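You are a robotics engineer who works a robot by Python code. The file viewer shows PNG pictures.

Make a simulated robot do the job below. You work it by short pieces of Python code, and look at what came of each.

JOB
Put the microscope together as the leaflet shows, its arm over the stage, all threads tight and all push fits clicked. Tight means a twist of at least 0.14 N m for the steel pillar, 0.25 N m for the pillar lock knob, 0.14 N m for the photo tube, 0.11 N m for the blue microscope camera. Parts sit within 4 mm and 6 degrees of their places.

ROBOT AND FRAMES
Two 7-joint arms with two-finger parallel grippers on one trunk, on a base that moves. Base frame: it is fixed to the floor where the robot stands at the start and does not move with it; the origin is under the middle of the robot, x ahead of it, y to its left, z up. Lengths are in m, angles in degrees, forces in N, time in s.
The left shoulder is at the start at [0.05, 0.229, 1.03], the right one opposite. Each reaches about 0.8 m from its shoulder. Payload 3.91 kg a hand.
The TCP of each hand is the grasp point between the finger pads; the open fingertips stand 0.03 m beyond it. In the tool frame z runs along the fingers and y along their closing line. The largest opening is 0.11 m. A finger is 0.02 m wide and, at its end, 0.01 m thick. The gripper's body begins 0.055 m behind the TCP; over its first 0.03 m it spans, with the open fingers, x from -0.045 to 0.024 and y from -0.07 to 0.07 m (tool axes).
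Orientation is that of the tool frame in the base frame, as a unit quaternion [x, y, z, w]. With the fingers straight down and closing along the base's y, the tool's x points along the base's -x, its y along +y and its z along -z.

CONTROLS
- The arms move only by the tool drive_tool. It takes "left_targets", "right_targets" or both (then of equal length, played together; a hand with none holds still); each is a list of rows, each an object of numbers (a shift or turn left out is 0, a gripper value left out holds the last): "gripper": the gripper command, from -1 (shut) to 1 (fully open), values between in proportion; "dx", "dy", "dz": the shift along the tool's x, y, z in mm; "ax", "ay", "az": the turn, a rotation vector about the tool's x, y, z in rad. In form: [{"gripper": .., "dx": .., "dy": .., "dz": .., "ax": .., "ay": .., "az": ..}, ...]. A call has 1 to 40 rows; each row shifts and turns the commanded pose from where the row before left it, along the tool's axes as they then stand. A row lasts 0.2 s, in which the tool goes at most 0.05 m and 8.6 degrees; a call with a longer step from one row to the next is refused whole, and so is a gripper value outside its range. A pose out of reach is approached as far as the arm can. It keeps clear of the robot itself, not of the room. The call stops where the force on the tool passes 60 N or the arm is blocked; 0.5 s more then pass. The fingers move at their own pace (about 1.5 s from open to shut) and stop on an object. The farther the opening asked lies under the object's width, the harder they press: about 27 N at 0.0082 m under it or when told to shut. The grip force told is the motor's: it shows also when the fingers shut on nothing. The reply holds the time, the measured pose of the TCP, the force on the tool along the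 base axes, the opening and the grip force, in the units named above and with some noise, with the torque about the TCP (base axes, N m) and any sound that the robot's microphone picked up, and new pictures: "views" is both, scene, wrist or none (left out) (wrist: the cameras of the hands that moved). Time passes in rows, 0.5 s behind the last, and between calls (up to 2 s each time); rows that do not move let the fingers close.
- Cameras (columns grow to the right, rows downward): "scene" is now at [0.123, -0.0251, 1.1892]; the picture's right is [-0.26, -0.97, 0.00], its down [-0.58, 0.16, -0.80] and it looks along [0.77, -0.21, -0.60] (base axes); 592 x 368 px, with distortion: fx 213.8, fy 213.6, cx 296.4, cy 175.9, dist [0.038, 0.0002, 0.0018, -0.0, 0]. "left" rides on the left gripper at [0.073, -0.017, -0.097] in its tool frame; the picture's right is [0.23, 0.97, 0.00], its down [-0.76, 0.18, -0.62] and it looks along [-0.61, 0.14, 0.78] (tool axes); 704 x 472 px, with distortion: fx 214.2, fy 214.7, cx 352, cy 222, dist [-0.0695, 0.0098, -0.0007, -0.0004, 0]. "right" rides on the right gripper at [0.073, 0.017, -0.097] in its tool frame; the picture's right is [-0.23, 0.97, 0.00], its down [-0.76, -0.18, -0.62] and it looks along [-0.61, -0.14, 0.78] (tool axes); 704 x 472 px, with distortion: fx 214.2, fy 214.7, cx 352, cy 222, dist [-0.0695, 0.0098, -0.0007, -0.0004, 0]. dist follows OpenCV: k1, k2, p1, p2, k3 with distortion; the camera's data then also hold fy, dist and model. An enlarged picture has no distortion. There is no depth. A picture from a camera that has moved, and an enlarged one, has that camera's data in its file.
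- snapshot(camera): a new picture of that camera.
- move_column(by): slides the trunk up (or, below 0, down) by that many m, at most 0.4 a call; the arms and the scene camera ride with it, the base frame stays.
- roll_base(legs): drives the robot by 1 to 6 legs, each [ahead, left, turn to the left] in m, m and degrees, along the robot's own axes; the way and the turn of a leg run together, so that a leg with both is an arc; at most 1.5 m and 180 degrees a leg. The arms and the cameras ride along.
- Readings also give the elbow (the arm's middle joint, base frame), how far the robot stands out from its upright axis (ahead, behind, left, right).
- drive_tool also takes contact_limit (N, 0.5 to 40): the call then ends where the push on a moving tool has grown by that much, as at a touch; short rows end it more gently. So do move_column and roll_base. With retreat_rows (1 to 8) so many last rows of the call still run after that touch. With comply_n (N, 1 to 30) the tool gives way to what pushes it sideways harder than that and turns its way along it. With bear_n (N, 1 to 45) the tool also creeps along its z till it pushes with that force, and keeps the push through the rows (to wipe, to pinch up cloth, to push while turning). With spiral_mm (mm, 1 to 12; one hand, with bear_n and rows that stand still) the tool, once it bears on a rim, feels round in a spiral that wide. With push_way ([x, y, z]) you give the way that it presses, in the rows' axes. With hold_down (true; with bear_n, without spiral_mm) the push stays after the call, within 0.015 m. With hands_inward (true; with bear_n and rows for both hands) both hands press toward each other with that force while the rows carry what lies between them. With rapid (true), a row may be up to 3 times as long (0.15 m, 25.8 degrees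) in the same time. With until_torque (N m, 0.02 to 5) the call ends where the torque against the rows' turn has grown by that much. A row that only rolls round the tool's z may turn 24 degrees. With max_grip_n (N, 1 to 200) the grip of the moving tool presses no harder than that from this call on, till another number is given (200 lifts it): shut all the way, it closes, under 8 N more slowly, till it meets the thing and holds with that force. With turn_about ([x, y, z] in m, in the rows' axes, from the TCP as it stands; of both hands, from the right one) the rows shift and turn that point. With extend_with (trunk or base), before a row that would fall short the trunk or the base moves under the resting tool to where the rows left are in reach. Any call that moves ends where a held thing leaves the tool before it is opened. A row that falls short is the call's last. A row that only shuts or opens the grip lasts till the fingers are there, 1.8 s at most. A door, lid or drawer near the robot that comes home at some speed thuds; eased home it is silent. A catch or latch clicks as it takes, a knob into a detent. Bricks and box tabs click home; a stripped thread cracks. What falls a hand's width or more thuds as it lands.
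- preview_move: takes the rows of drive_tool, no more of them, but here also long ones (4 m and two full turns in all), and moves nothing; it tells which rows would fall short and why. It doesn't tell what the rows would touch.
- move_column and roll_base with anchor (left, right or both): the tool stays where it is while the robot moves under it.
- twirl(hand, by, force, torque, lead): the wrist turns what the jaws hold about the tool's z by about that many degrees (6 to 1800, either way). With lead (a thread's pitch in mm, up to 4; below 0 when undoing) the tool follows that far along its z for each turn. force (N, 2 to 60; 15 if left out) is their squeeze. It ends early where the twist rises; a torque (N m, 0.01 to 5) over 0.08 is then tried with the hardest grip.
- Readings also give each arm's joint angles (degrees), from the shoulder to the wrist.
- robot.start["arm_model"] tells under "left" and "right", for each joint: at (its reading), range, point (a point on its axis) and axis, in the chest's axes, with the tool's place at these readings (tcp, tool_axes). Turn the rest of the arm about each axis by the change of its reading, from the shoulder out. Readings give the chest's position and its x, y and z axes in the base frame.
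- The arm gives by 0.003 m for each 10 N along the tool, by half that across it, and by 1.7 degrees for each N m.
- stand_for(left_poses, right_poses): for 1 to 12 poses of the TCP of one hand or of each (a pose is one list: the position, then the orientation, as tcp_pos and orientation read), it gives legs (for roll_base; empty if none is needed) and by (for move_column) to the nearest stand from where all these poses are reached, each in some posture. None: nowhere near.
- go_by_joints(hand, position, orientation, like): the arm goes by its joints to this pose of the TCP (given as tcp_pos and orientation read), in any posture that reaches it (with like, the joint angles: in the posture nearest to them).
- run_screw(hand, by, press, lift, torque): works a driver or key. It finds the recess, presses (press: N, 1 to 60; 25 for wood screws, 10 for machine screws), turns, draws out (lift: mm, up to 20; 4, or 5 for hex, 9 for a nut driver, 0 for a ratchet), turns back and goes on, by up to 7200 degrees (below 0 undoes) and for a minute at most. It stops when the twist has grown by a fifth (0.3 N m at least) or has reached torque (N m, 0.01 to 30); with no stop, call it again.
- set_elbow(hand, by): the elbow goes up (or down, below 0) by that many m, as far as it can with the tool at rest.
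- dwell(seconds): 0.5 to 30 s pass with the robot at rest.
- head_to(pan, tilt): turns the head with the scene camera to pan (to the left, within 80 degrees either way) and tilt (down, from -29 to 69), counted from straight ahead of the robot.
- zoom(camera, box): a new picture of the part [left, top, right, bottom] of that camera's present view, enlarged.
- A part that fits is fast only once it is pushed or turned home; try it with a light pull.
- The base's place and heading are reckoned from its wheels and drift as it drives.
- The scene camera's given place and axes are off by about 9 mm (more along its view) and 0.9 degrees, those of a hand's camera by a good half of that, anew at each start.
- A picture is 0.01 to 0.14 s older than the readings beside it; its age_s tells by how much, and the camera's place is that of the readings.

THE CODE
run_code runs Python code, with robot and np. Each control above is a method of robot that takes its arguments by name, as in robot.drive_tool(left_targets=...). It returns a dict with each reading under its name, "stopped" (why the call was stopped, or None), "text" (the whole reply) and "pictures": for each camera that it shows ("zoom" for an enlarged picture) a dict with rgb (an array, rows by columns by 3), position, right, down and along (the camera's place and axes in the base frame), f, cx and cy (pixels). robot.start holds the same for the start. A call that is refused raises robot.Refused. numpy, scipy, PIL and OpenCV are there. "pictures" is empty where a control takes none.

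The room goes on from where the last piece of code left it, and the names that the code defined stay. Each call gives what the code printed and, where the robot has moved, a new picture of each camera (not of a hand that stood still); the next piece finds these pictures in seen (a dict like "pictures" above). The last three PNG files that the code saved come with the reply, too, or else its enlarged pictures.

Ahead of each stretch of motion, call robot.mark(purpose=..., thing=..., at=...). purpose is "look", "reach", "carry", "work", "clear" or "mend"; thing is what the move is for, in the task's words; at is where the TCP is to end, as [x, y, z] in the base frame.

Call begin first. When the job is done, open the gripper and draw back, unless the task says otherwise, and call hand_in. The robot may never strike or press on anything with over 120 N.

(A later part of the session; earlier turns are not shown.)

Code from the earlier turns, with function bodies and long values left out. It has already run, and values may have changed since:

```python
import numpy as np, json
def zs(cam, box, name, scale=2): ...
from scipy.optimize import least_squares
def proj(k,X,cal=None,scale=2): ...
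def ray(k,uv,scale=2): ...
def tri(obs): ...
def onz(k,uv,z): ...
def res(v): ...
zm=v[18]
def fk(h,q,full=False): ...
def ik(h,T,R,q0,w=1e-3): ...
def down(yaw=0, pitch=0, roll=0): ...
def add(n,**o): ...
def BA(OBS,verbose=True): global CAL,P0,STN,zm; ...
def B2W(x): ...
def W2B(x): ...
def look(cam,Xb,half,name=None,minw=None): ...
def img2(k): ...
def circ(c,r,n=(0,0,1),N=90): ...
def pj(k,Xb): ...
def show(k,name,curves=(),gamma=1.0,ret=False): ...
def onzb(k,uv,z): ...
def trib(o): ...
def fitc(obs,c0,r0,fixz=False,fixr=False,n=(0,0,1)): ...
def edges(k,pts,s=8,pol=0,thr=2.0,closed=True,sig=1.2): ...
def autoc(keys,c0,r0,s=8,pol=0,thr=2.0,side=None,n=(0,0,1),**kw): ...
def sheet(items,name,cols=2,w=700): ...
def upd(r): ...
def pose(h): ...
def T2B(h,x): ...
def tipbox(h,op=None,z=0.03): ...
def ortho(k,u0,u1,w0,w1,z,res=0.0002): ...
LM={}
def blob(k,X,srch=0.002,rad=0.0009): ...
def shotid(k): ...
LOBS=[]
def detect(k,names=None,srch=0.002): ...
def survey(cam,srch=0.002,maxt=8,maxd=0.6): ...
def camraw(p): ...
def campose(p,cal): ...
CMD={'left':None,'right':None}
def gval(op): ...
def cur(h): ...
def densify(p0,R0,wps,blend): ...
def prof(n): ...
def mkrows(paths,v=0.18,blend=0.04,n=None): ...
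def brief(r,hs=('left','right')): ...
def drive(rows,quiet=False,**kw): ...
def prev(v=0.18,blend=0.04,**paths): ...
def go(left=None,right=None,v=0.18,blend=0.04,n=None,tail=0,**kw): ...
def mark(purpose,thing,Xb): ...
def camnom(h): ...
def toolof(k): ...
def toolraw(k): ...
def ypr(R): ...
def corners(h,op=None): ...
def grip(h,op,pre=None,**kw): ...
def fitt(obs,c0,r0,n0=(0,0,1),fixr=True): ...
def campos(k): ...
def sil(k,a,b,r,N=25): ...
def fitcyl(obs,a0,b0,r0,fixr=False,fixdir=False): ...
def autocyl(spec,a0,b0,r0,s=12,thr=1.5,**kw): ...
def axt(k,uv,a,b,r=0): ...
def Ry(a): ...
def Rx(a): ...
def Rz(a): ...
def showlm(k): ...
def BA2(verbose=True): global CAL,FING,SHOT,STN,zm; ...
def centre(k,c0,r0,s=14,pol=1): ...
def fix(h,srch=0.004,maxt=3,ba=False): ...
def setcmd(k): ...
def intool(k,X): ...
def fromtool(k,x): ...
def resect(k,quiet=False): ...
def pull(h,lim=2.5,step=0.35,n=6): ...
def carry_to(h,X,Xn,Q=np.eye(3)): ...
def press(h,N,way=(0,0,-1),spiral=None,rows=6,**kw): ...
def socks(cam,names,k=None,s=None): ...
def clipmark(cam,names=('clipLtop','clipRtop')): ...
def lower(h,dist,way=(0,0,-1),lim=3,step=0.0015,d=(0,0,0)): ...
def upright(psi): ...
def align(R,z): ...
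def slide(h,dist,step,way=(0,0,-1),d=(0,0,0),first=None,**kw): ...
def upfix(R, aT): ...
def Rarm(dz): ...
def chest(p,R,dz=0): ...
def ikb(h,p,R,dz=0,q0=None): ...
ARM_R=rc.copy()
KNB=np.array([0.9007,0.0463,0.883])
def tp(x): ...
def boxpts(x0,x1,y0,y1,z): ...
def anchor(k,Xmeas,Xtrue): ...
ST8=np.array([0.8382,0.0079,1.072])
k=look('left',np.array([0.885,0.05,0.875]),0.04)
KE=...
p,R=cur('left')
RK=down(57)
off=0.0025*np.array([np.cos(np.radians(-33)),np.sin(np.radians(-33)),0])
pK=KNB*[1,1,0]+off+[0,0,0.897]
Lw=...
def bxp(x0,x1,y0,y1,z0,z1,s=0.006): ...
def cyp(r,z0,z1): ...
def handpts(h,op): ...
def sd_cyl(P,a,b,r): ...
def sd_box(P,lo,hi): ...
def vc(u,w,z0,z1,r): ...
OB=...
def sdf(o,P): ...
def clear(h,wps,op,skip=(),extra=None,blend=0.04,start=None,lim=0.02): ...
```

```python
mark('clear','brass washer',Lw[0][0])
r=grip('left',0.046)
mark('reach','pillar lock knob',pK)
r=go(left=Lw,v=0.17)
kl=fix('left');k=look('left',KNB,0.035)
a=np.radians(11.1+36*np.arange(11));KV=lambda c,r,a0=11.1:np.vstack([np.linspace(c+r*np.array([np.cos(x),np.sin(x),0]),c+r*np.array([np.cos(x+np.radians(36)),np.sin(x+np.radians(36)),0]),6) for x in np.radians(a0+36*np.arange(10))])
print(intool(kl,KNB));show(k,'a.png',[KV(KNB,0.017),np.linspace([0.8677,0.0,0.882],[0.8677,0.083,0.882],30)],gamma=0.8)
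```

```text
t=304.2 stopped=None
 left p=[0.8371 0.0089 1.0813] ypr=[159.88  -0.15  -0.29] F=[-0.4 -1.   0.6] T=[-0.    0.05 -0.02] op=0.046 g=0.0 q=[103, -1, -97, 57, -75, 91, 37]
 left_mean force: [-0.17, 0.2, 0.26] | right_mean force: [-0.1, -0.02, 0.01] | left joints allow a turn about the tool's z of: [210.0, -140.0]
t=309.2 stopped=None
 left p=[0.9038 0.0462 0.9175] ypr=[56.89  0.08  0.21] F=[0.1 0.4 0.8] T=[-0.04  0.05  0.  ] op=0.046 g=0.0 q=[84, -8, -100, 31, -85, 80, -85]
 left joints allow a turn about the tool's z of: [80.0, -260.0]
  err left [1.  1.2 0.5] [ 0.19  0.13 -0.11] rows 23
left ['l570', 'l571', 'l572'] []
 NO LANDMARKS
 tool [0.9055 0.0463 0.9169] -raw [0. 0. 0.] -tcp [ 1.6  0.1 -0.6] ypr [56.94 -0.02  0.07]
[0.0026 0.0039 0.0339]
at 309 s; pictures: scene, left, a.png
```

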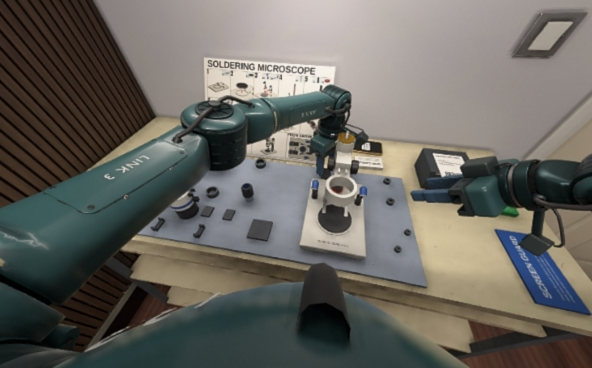

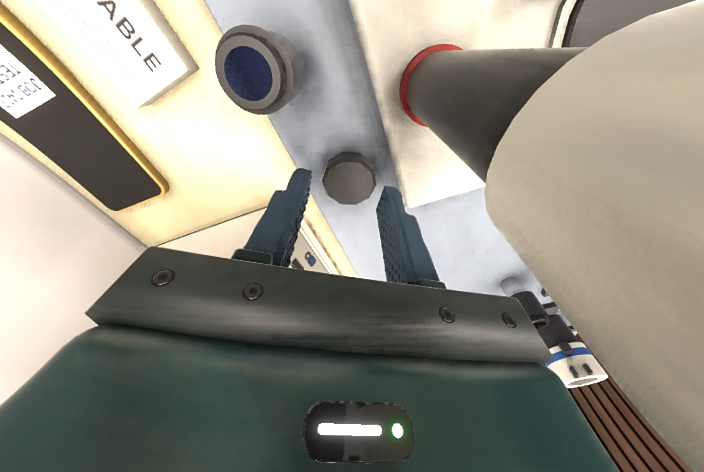

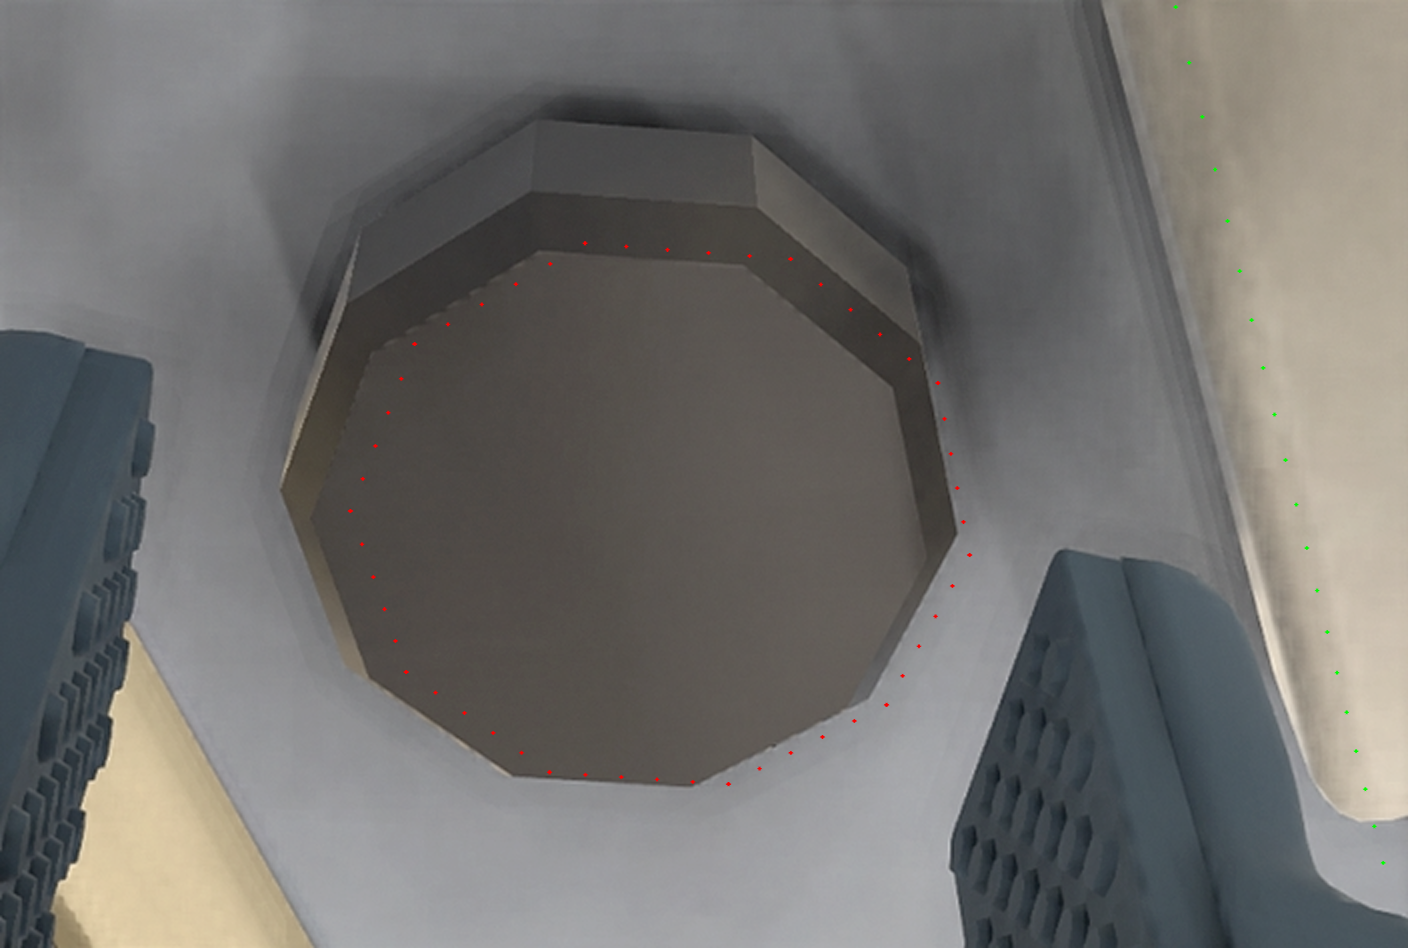

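```python
def fitknob(k,V,c0,fixz=False):
    def f(v):
        out=[]
        P=np.array([v[:3]+0.017*np.array([np.cos(x),np.sin(x),0]) for x in np.radians(v[3]+36*np.arange(10))]);q=pj(k,P)
        for uv in V: d=q-uv;out+=list(d[np.argmin(np.linalg.norm(d,axis=1))])
        return np.r_[out,(v[2]-c0[2])*(1e6 if fixz else 1)]
    best=min((least_squares(f,np.r_[c0,a],x_scale=[1e-3]*3+[1]) for a in (0,12,24)),key=lambda s:s.cost);return best.x[:3],best.x[3]%36,np.sqrt(2*best.cost/len(V))
V=[(540,251),(746,266),(892,387),(925,562),(846,710),(371,352),(311,520)]
c,a0,e=fitknob(k,V,KNB+[0.002,0,0]);print(c,a0,e,intool(kl,c))
anchor(kl,c,KNB);setcmd(kl);p,R=cur('left');print((pK-p)*1000)
d=(pK-p)*[1,1,0]
rows=mkrows({'left':[(p+d,R)]},n=1)[0]['left']
n=9;a=R.T@np.array([0,0,(pK[2]-p[2])*1000/n]);rows+=[dict(dx=float(a[0]),dy=float(a[1]),dz=float(a[2]))]*n
r=drive({'left':rows},contact_limit=2.5)
k=look('left',KNB,0.035);show(k,'a.png',gamma=0.8)
```

```text
[0.903  0.0461 0.8826] 11.264003784779367 1.8172794320137915 [0.0015 0.0019 0.0342]
 tool [0.9031 0.0465 0.9172] -raw [-2.3  0.2  0.4] -tcp [-0.7  0.3 -0.3] ypr [56.94 -0.02  0.07]
[ -0.3384  -1.5884 -20.2445]
t=311.5 stopped=None
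 left p=[0.9036 0.0449 0.8975] ypr=[56.89  0.15  0.07] F=[ 0.4 -0.3  0.3] T=[-0.04  0.02 -0.01] op=0.046 g=0.1 q=[82, -10, -100, 27, -86, 79, -87]
 left joints allow a turn about the tool's z of: [80.0, -260.0]
at 312 s; pictures: scene, left, a.png
```

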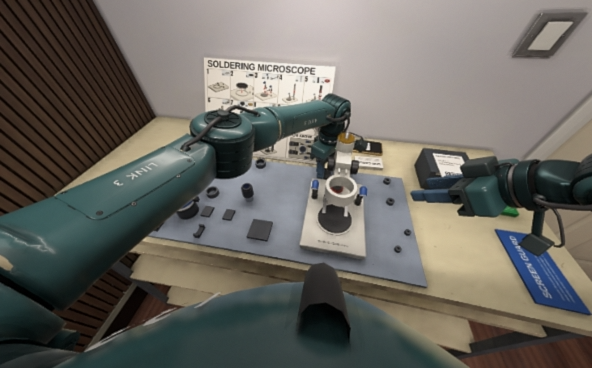

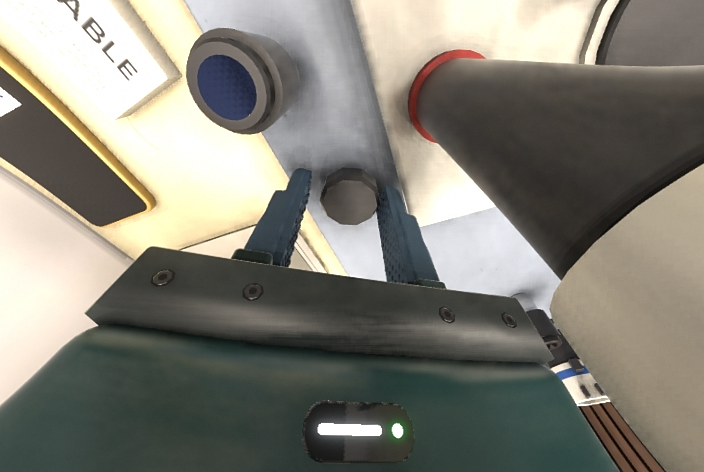

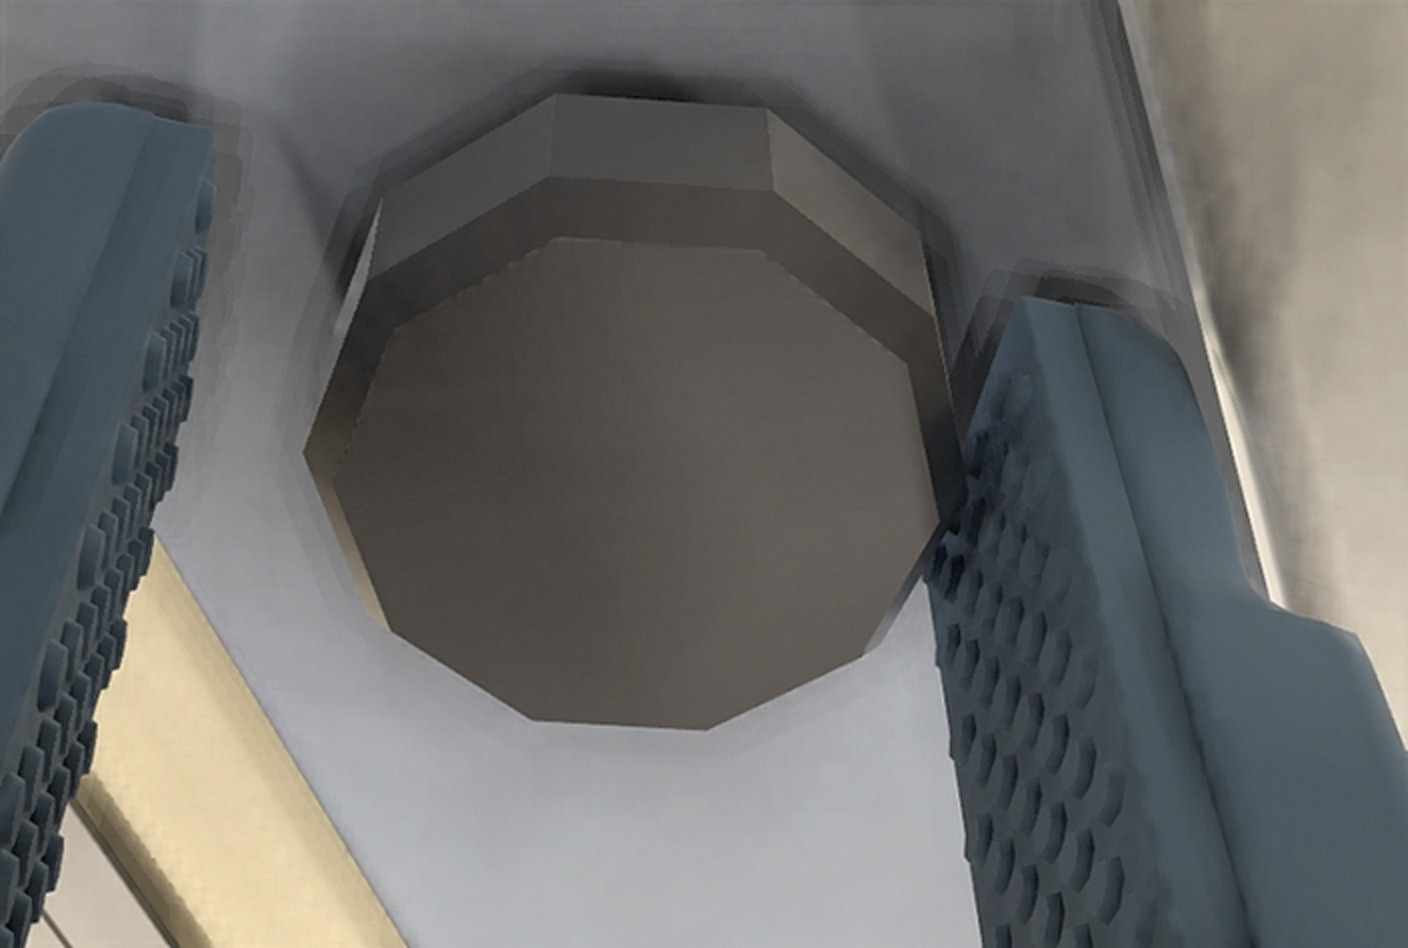

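```python
r=grip('left',0.0,max_grip_n=200)
k=look('left',KNB,0.035);show(k,'a.png',gamma=0.8);kK=k
RS2=down(15,45);pS2=np.array([0.7325,0.0086,0.996])-RS2@np.array([0,0,0.017])
Rw=[(np.array([0.725,-0.085,1.06]),down(32,45),0.082),(pS2+[-0.003,-0.003,0.045],RS2),(pS2,RS2)]
CMD['right']=None
prev(right=Rw);clear('right',Rw,0.082)
p,R=cur('left')
ph=ST8+[0,0,0.004+0.035]
Lw=[(p+[0.002,0.001,0.10],R),(np.array([0.90,0.044,1.115]),down(52)),(ph+[0.005,0.003,0.012],down(42)),(ph,down(40))]
prev(left=Lw);clear('left',Lw,0.038,skip=('knob',),extra=np.vstack([cyp(0.019,0.014,0.026),cyp(0.01,0.026,0.035)]))
```

```text
t=312.1 stopped=None
 left p=[0.9036 0.0451 0.8975] ypr=[56.89  0.19  0.17] F=[-0.5  0.7  0. ] T=[0.02 0.01 0.01] op=0.0361 g=26.7 q=[82, -10, -100, 27, -86, 79, -86]
 left_mean force: [-0.33, 0.31, 0.39] | right_mean force: [-0.33, -0.42, 0.18] | left joints allow a turn about the tool's z of: [80.0, -260.0]
9 every row is in reach
 clear: finger-aring 8.0@0.89, finger-neck 19.4@1.00
11 every row is in reach
 clear: held-mat 0.3@0.00, finger-base 6.3@0.00, held-stud 7.0@1.00, finger-mat 7.2@0.00, wrist-tube 7.7@0.00, cam-tube 15.1@0.00, held-base 16.9@0.00, finger-stud 18.5@1.00, held-tube 19.0@1.00
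at 312 s; pictures: scene, left, a.png
```

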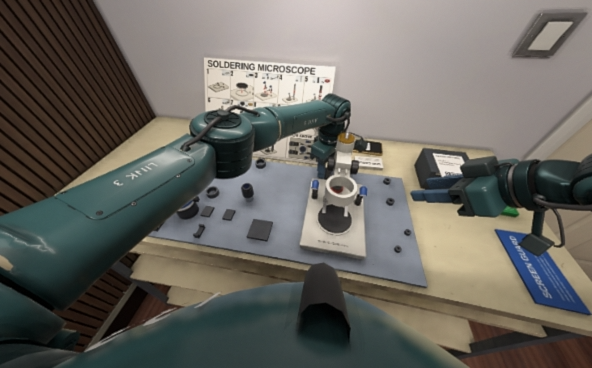

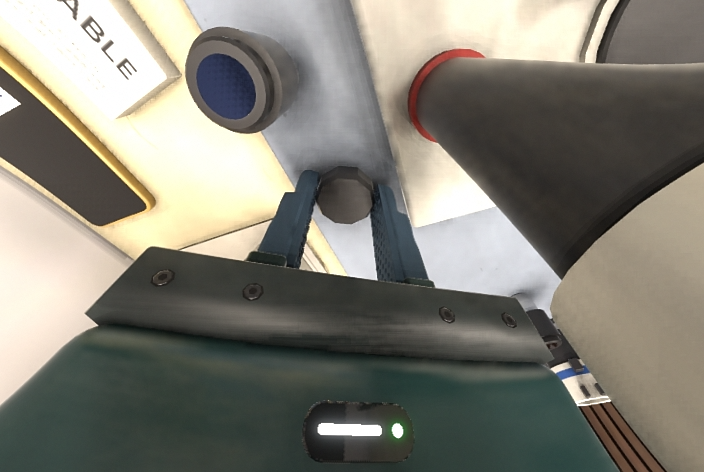

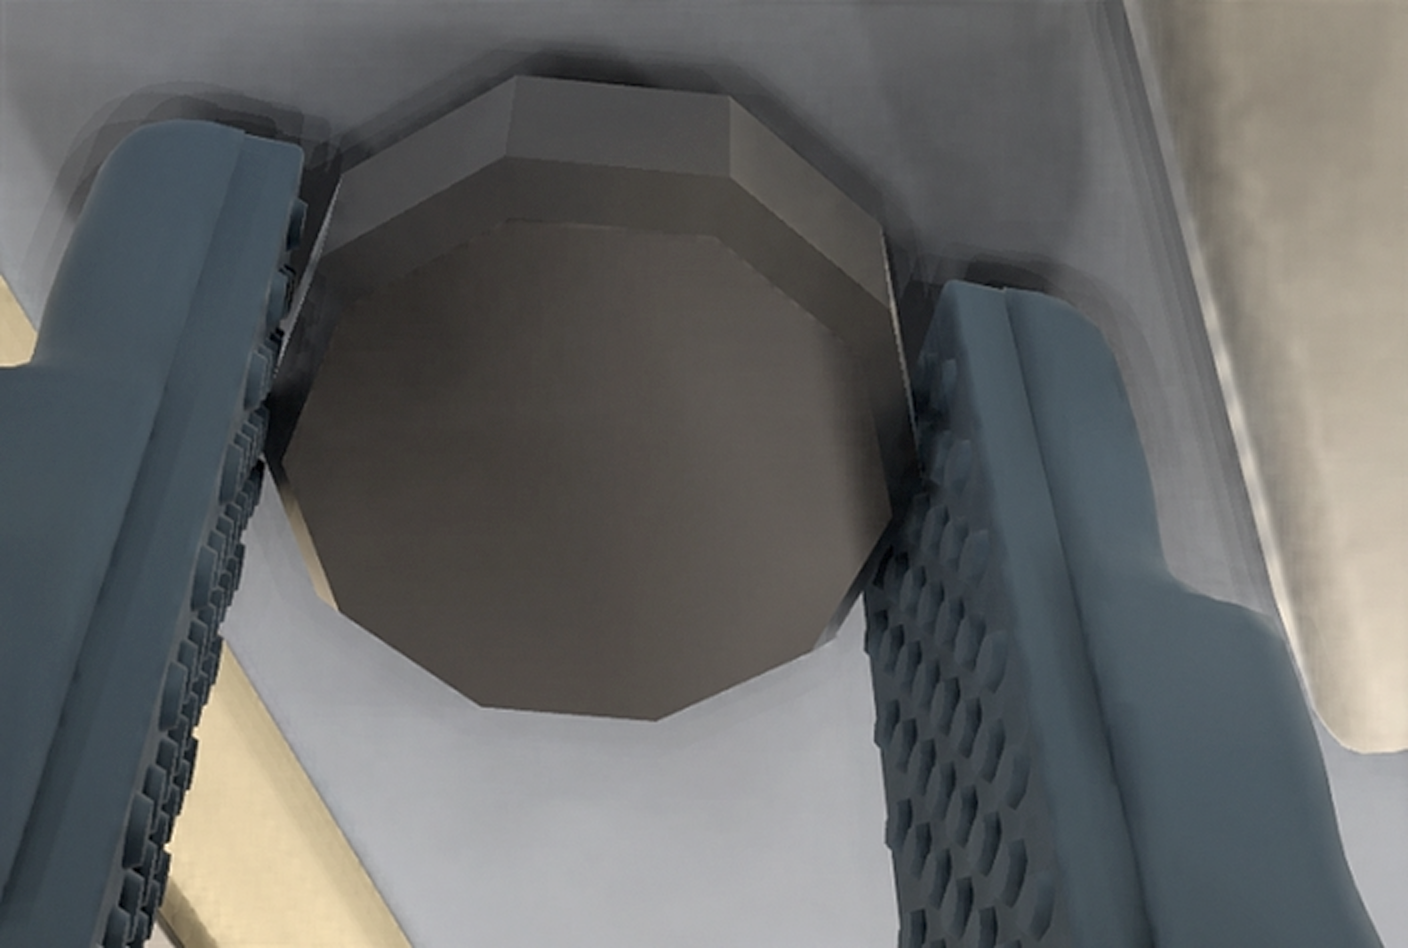

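```python
V=[(507,219),(719,238),(891,514),(812,651),(656,720),(484,707),(283,464)]
c,a0,e=fitknob(kK,V,KNB+[0.002,-0.001,0]);knT=intool(kK,c);print(c,a0,e,knT)
hubT=knT+[0,0,0.021]
RK2=down(125);ph=ST8+[0,0,0.003]-RK2@hubT
Lw=[(p+[0.002,0.001,0.115],R),(np.array([0.898,0.044,1.12]),down(85)),(ph+[0.004,0.002,0.012],down(120)),(ph,RK2)]
prev(left=Lw,right=Rw);clear('left',Lw,0.038,skip=('knob',),extra=np.vstack([cyp(0.019,0.014,0.026),cyp(0.01,0.026,0.035)]))
mark('carry','pillar lock knob',ph-[0,0,0.01])
r=go(left=Lw,right=Rw,v=0.17)
kl=fix('left');kr=fix('right');ks=survey('scene',srch=0.004,maxt=3);resect(ks[0])
hb=fromtool(kl,hubT);print(hb,(hb-ST8)*1000)
KP=[look('left',hb,0.028),look('scene',hb,0.025),look('right',ARM_R,0.045),look('scene',ARM_R,0.05)]
sheet([show(k,None,[circ(hb,0.01),circ(hb+[0,0,0.021],0.017),circ(ST8,0.003),circ([0.838,0.008,1.0573],0.0189),circ([0.7325,0.0089,1.0077],0.032)],ret=True,gamma=0.8) for k in KP],'a.png',w=800)
```

```text
[0.904  0.045  0.8825] 10.144667717652466 2.586176145574647 [-0.0006 -0.      0.0143]
16 every row is in reach
 clear: held-mat 0.3@0.00, held-stud 6.2@1.00, finger-base 6.3@0.00, finger-mat 7.2@0.00, wrist-tube 7.7@0.00, cam-tube 15.1@0.00, held-base 16.9@0.00, finger-stud 18.2@1.00, held-tube 18.3@1.00
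t=315.9 stopped=None
 left p=[0.8373 0.0053 1.1097] ypr=[125.05   0.07  -0.09] F=[ 0.3  0.5 -0.1] T=[-0.01  0.04 -0.02] op=0.036 g=26.8 q=[106, -2, -95, 54, -74, 94, 1]
 right p=[0.7207 0.004  1.0086] ypr=[14.95 45.18  0.26] F=[ 0.1 -0.3  0.4] T=[-0.01  0.02 -0.01] op=0.0817 g=0.0 q=[85, 31, -96, 132, -144, 85, -89]
 left joints allow a turn about the tool's z of: [170.0, -190.0] | right joints allow a turn about the tool's z of: [290.0, -140.0]
  err left [-1.2 -2.1 -0.6] [ 0.11 -0.04  0.05] rows 17
  err right [-0.1 -1.5  0.6] [ 0.23 -0.12  0.14] rows 17
left ['l576', 'l577', 'l578'] ['m30', 'n2', 'm3', 'm41', 'm28', 'm32', 'n7b']
 drop m3
 resect 6 res [0.6 0.6 1.1 0.6 0.2 3. ]
 tool [0.8358 0.0054 1.1109] -raw [-2.5 -1.4 -0.3] -tcp [-1.5  0.2  1.2] ypr [124.96  -0.16  -0.2 ]
right ['r579', 'r580', 'r581'] ['m3', 'n5', 'm1', 'm15', 'n3', 'n7b', 'm40']
 resect 7 res [0.2 0.3 0.4 0.7 0.7 2.9 1.3]
 tool [0.7214 0.0032 1.0088] -raw [ 2.  -0.9  1.1] -tcp [ 0.6 -0.7  0.2] ypr [14.99 45.11  0.23]
scene ['s582', 's583'] ['m23', 'm24', 'm30', 'm31', 'n2', 'm28', 'm32']
 resect 7 res [0.2 0.1 0.2 0.2 0.1 0.2 0.1]
[0.8357 0.0059 1.0756] [-2.5499 -1.9994  3.632 ]
at 316 s; pictures: scene, right, left, a.png
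```

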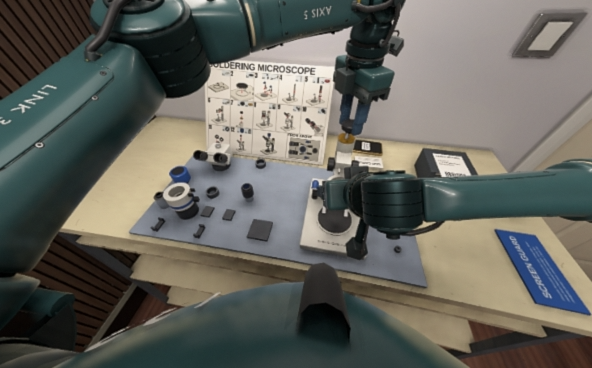

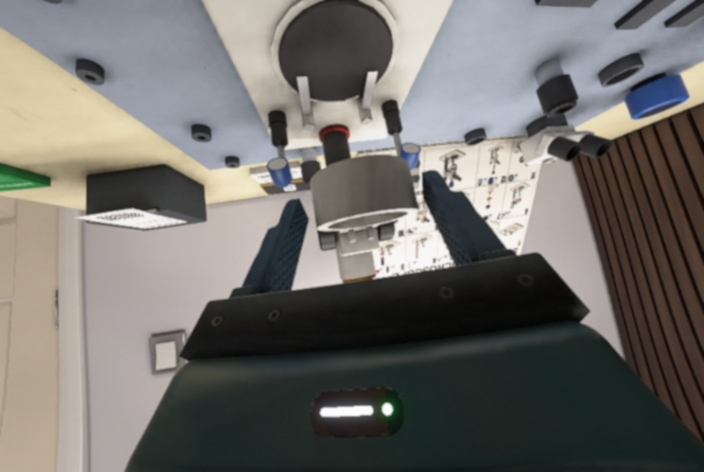

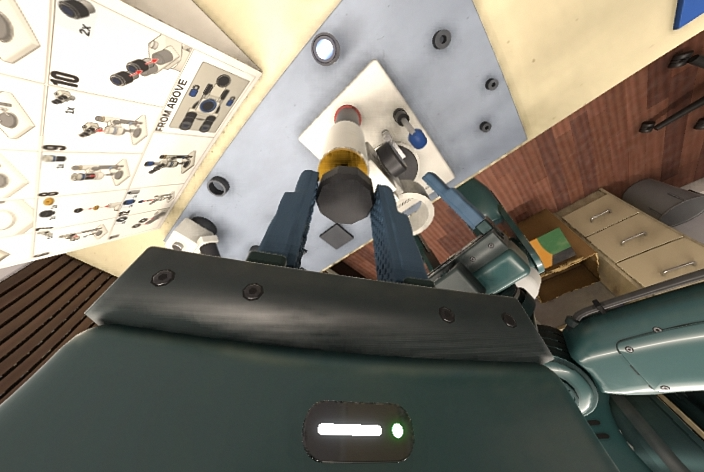

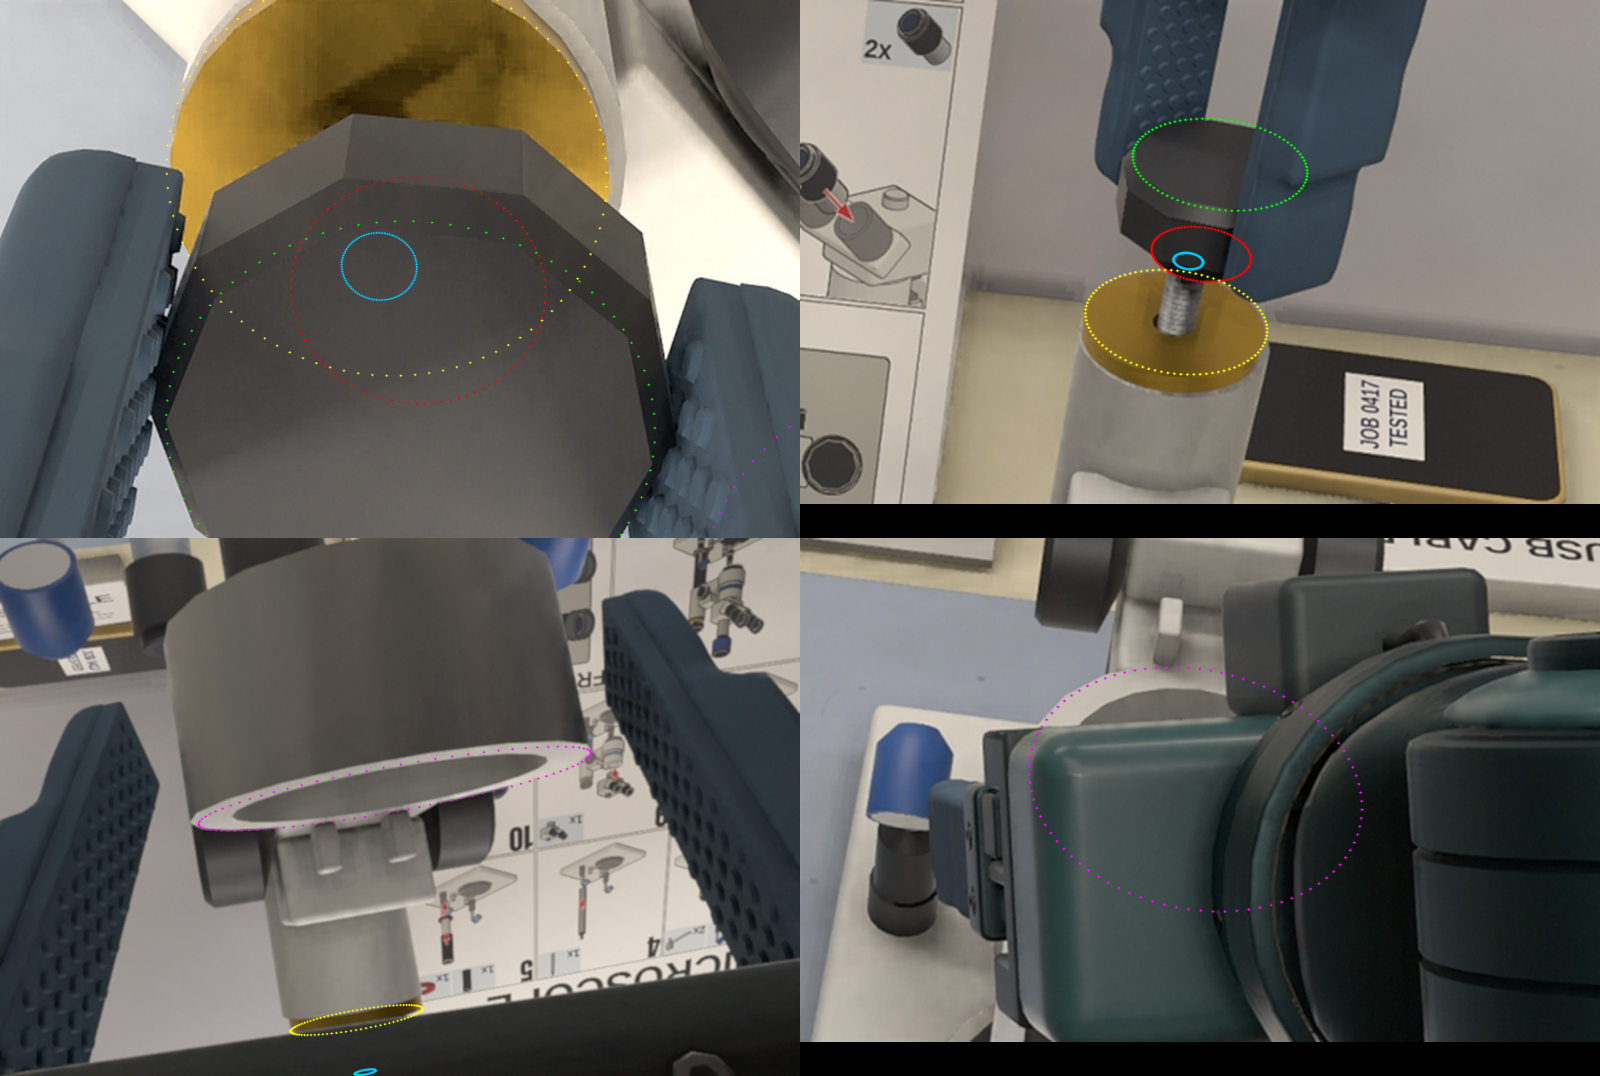

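```python
LOBS[:]=[o for o in LOBS if o[0]!='n7b'];LM.pop('n7b',None)
resect(kl);setcmd(kl);resect(kr);setcmd(kr)
hb=fromtool(kl,hubT);print(hb,(hb-ST8)*1000)
p,R=cur('right');y=intool(kr,[0.7328,0.0085,0.996])[1];print(y)
mark('reach','arm',p+R[:,1]*y)
r=grip('right',0.066,pre=(p+R[:,1]*y,R))
p,R=cur('left');d=(ST8-hb)*[1,1,0]
mark('carry','pillar lock knob',p+d-[0,0,0.012])
rows=mkrows({'left':[(p+d,R)]},n=1)[0]['left']+[dict(dx=0.0)]
a=R.T@np.array([0,0,-1.5]);rows+=[dict(dx=float(a[0]),dy=float(a[1]),dz=float(a[2]))]*12
r=drive({'left':rows},comply_n=1.5,contact_limit=3)
kl=fix('left');hb=fromtool(kl,hubT);print(hb,(hb-ST8)*1000)
KP=[look('left',hb,0.028),look('scene',hb,0.025),look('right',ARM_R,0.045)]
sheet([show(k,None,[circ(hb,0.01),circ(hb+[0,0,0.021],0.017),circ(ST8,0.003),circ([0.838,0.008,1.0573],0.0189)],ret=True,gamma=0.8) for k in KP],'a.png',w=800)
```

```text
resect 5 res [0.5 0.5 0.5 0.6 0.4]
 tool [0.8356 0.0055 1.1109] -raw [-2.7 -1.3 -0.3] -tcp [-1.7  0.2  1.2] ypr [124.95  -0.17  -0.21]
 resect 6 res [0.4 0.2 0.1 0.2 0.5 0.1]
 tool [0.7211 0.0033 1.0087] -raw [ 1.7 -0.7  1. ] -tcp [ 0.3 -0.6  0.1] ypr [14.98 45.16  0.21]
[0.8355 0.006  1.0756] [-2.7205 -1.9427  3.6282]
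0.0018873747100620036
t=316.6 stopped=None
 right p=[0.7205 0.0056 1.0082] ypr=[14.95 45.18  0.26] F=[ 0.5 -0.1 -0.9] T=[-0.01 -0.    0.02] op=0.0661 g=0.0 q=[85, 31, -96, 132, -144, 85, -89]
 right joints allow a turn about the tool's z of: [290.0, -140.0]
t=318.5 stopped=stopped in row 7 (left hand): the force on the tool changed by as much as was asked; the commanded pose now lies on the row's line, as far along as the tool got
 left p=[0.8395 0.0076 1.1059] ypr=[124.96   0.07  -0.09] F=[-0.1  0.4 -1.1] T=[ 0.    0.02 -0.02] op=0.036 g=28.0 q=[105, -2, -95, 54, -74, 94, 0]
 left joints allow a turn about the tool's z of: [170.0, -180.0] | stopped in row 7 (left hand): the force on the tool changed by as much as was asked; the commanded pose now lies on the row's line, as far along as the tool got
left ['l588', 'l589', 'l590'] ['m23', 'm30', 'n2', 'm0', 'm3', 'n5', 'm28', 'm32']
 drop m3
 drop m23
 resect 6 res [0.4 0.5 0.2 0.1 0.5 0. ]
 tool [0.8389 0.0071 1.1062] -raw [-1.2 -0.1 -0.7] -tcp [-0.6 -0.5  0.3] ypr [124.89   0.02  -0.03]
[0.8386 0.0076 1.0709] [ 0.3937 -0.3216 -1.1014]
at 318 s; pictures: scene, right, left, a.png
```

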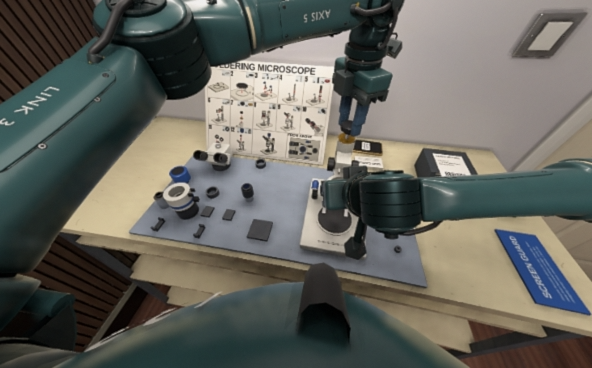

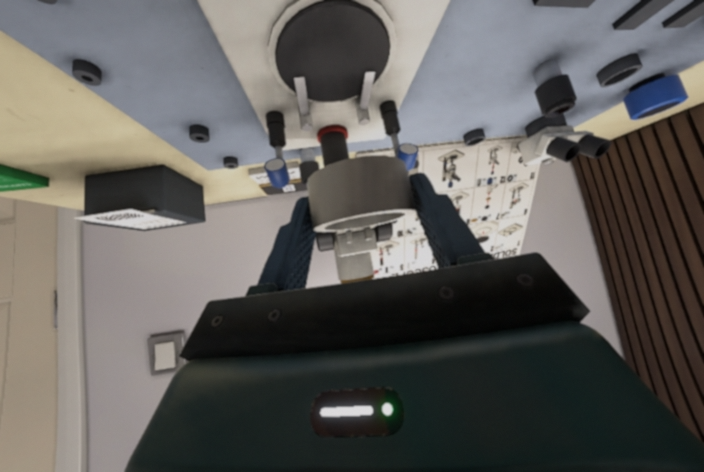

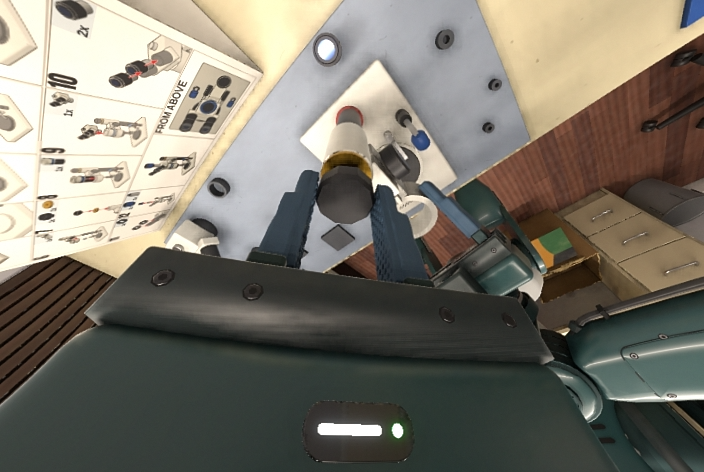

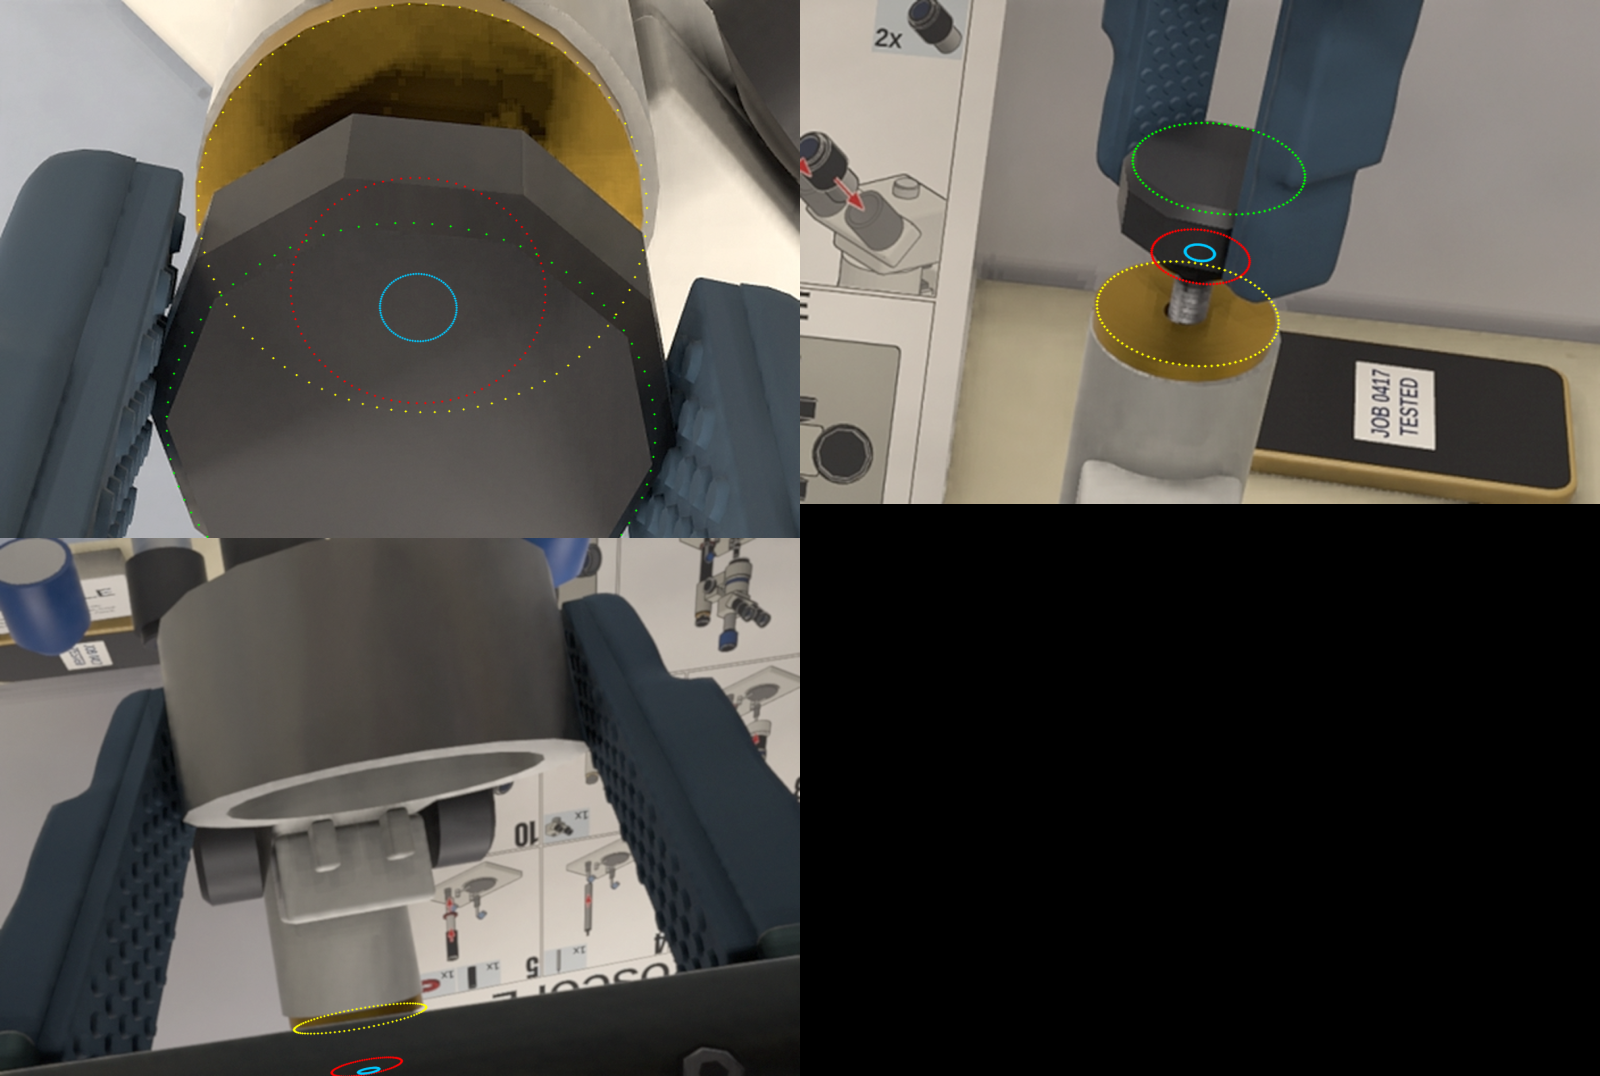

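```python
p,R=cur('left');a=R.T@np.array([-0.2,0.15,0])
r=drive({'left':[dict(dx=float(a[0]),dy=float(a[1]),dz=0.5)]*2+[dict(dz=0.5)]*6},bear_n=4,comply_n=1)
kl=fix('left');hb=fromtool(kl,hubT);print(hb,(hb-ST8)*1000)
KP=[look('left',hb,0.028),look('scene',hb,0.025)]
sheet([show(k,None,[circ(hb,0.008),circ(hb+[0,0,0.021],0.017),circ([0.838,0.008,1.0573],0.0189)],ret=True,gamma=0.7) for k in KP],'a.png',w=800)
```

```text
t=320.2 stopped=None
 left p=[0.8384 0.0076 1.0965] ypr=[124.96  -0.03  -0.16] F=[0.4 0.2 3.8] T=[0.07 0.05 0.  ] op=0.036 g=27.2 q=[104, -2, -96, 55, -75, 93, 1]
 left joints allow a turn about the tool's z of: [170.0, -170.0]
left ['l594', 'l595', 'l596'] ['m30', 'n2', 'm0', 'm3', 'n5', 'm28', 'm32']
 drop m3
 resect 6 res [0.5 0.4 0.3 0.2 0.8 0.4]
 tool [0.8383 0.0075 1.0967] -raw [-1.6 -0.2 -0.5] -tcp [-0.  -0.1  0.2] ypr [124.87   0.    -0.13]
[0.8381 0.008  1.0614] [ -0.0888   0.137  -10.6188]
at 320 s; pictures: scene, left, a.png
```

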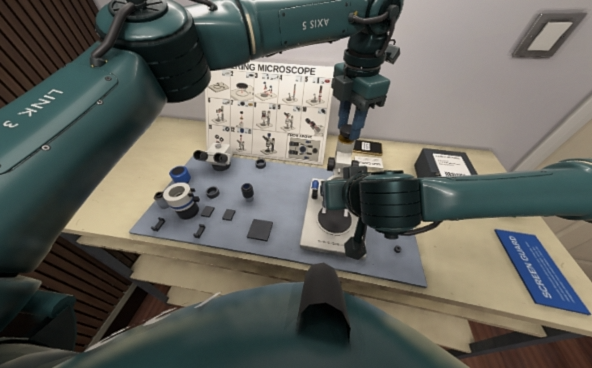

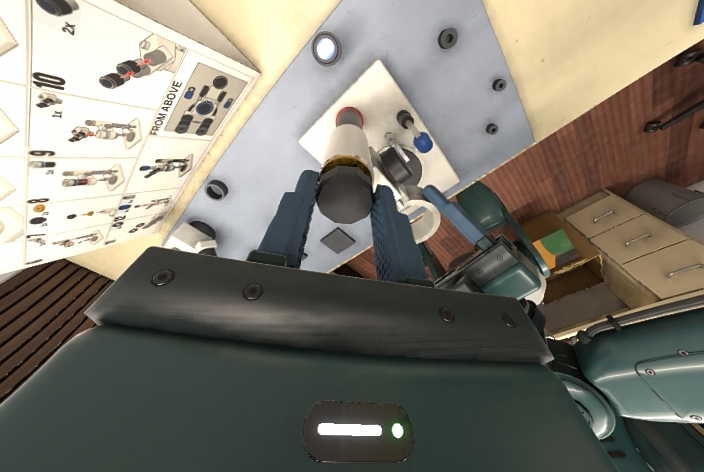

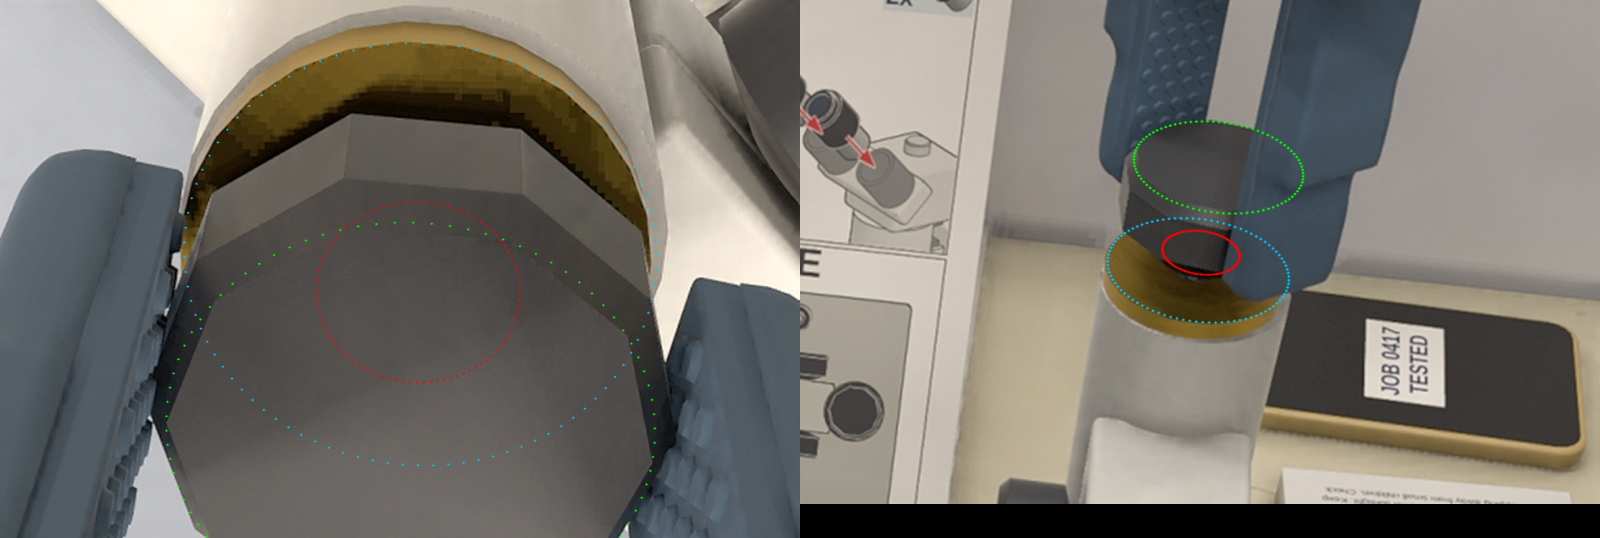

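```python
mark('work','pillar lock knob',pose('left')[0]-[0,0,0.004])
r=upd(robot.twirl(hand='left',by=1600,force=20,torque=0.33,lead=1.25));CMD['left']=None;brief(r)
kl=fix('left');kr=fix('right');ks=survey('scene',srch=0.004,maxt=3);resect(ks[0])
kt=np.array([0.8381,0.008,1.0783])
KP=[look('left',kt,0.028),look('scene',kt-[0,0,0.01],0.025),look('right',ARM_R,0.045)]
sheet([show(k,None,[circ(kt,0.017),circ([0.838,0.008,1.0573],0.0189),circ([0.7325,0.0089,1.0077],0.032)],ret=True,gamma=0.7) for k in KP],'a.png',w=800)
```

```text
t=378.6 stopped=None
 left p=[0.8396 0.0075 1.095 ] ypr=[-25.92  -0.31  -0.48] F=[-0.  -0.2 -0.2] T=[ 0.01  0.01 -0.02] op=0.0554 g=0.0 q=[98, -1, -85, 55, -85, 99, -149]
 right p=[0.7204 0.0056 1.0082] ypr=[14.95 45.18  0.26] F=[-0.  -0.6 -0.8] T=[-0.    0.01 -0.01] op=0.0661 g=0.1 q=[85, 31, -96, 132, -144, 85, -89]
 left_mean force: [-0.14, 0.07, -0.53] | right_mean force: [0.18, -0.09, -0.2] | fingers rolled: 1050.0 | strokes: 7
left ['l599', 'l600', 'l601'] ['m3', 'n0', 'n5', 'm41', 'm15', 'm40', 'm0']
 resect 7 res [0.4 0.5 0.2 0.4 0.3 0.3 0.4]
 tool [0.8379 0.0083 1.0938] -raw [-1.8  0.6 -0.6] -tcp [-1.7  0.8 -1.2] ypr [-25.9   -0.2   -0.63]
right ['r602', 'r603', 'r604'] ['n5', 'm1', 'm15', 'm23']
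 resect 4 res [0.3 0.1 0.1 0.3]
 tool [0.7211 0.0056 1.0087] -raw [1.8 1.2 0.8] -tcp [ 0.6 -0.   0.5] ypr [14.95 45.11  0.25]
scene ['s605', 's606'] []
 resect 7 res [0.2 0.1 0.2 0.2 0.1 0.2 0.1]
at 379 s; pictures: scene, left, a.png
```

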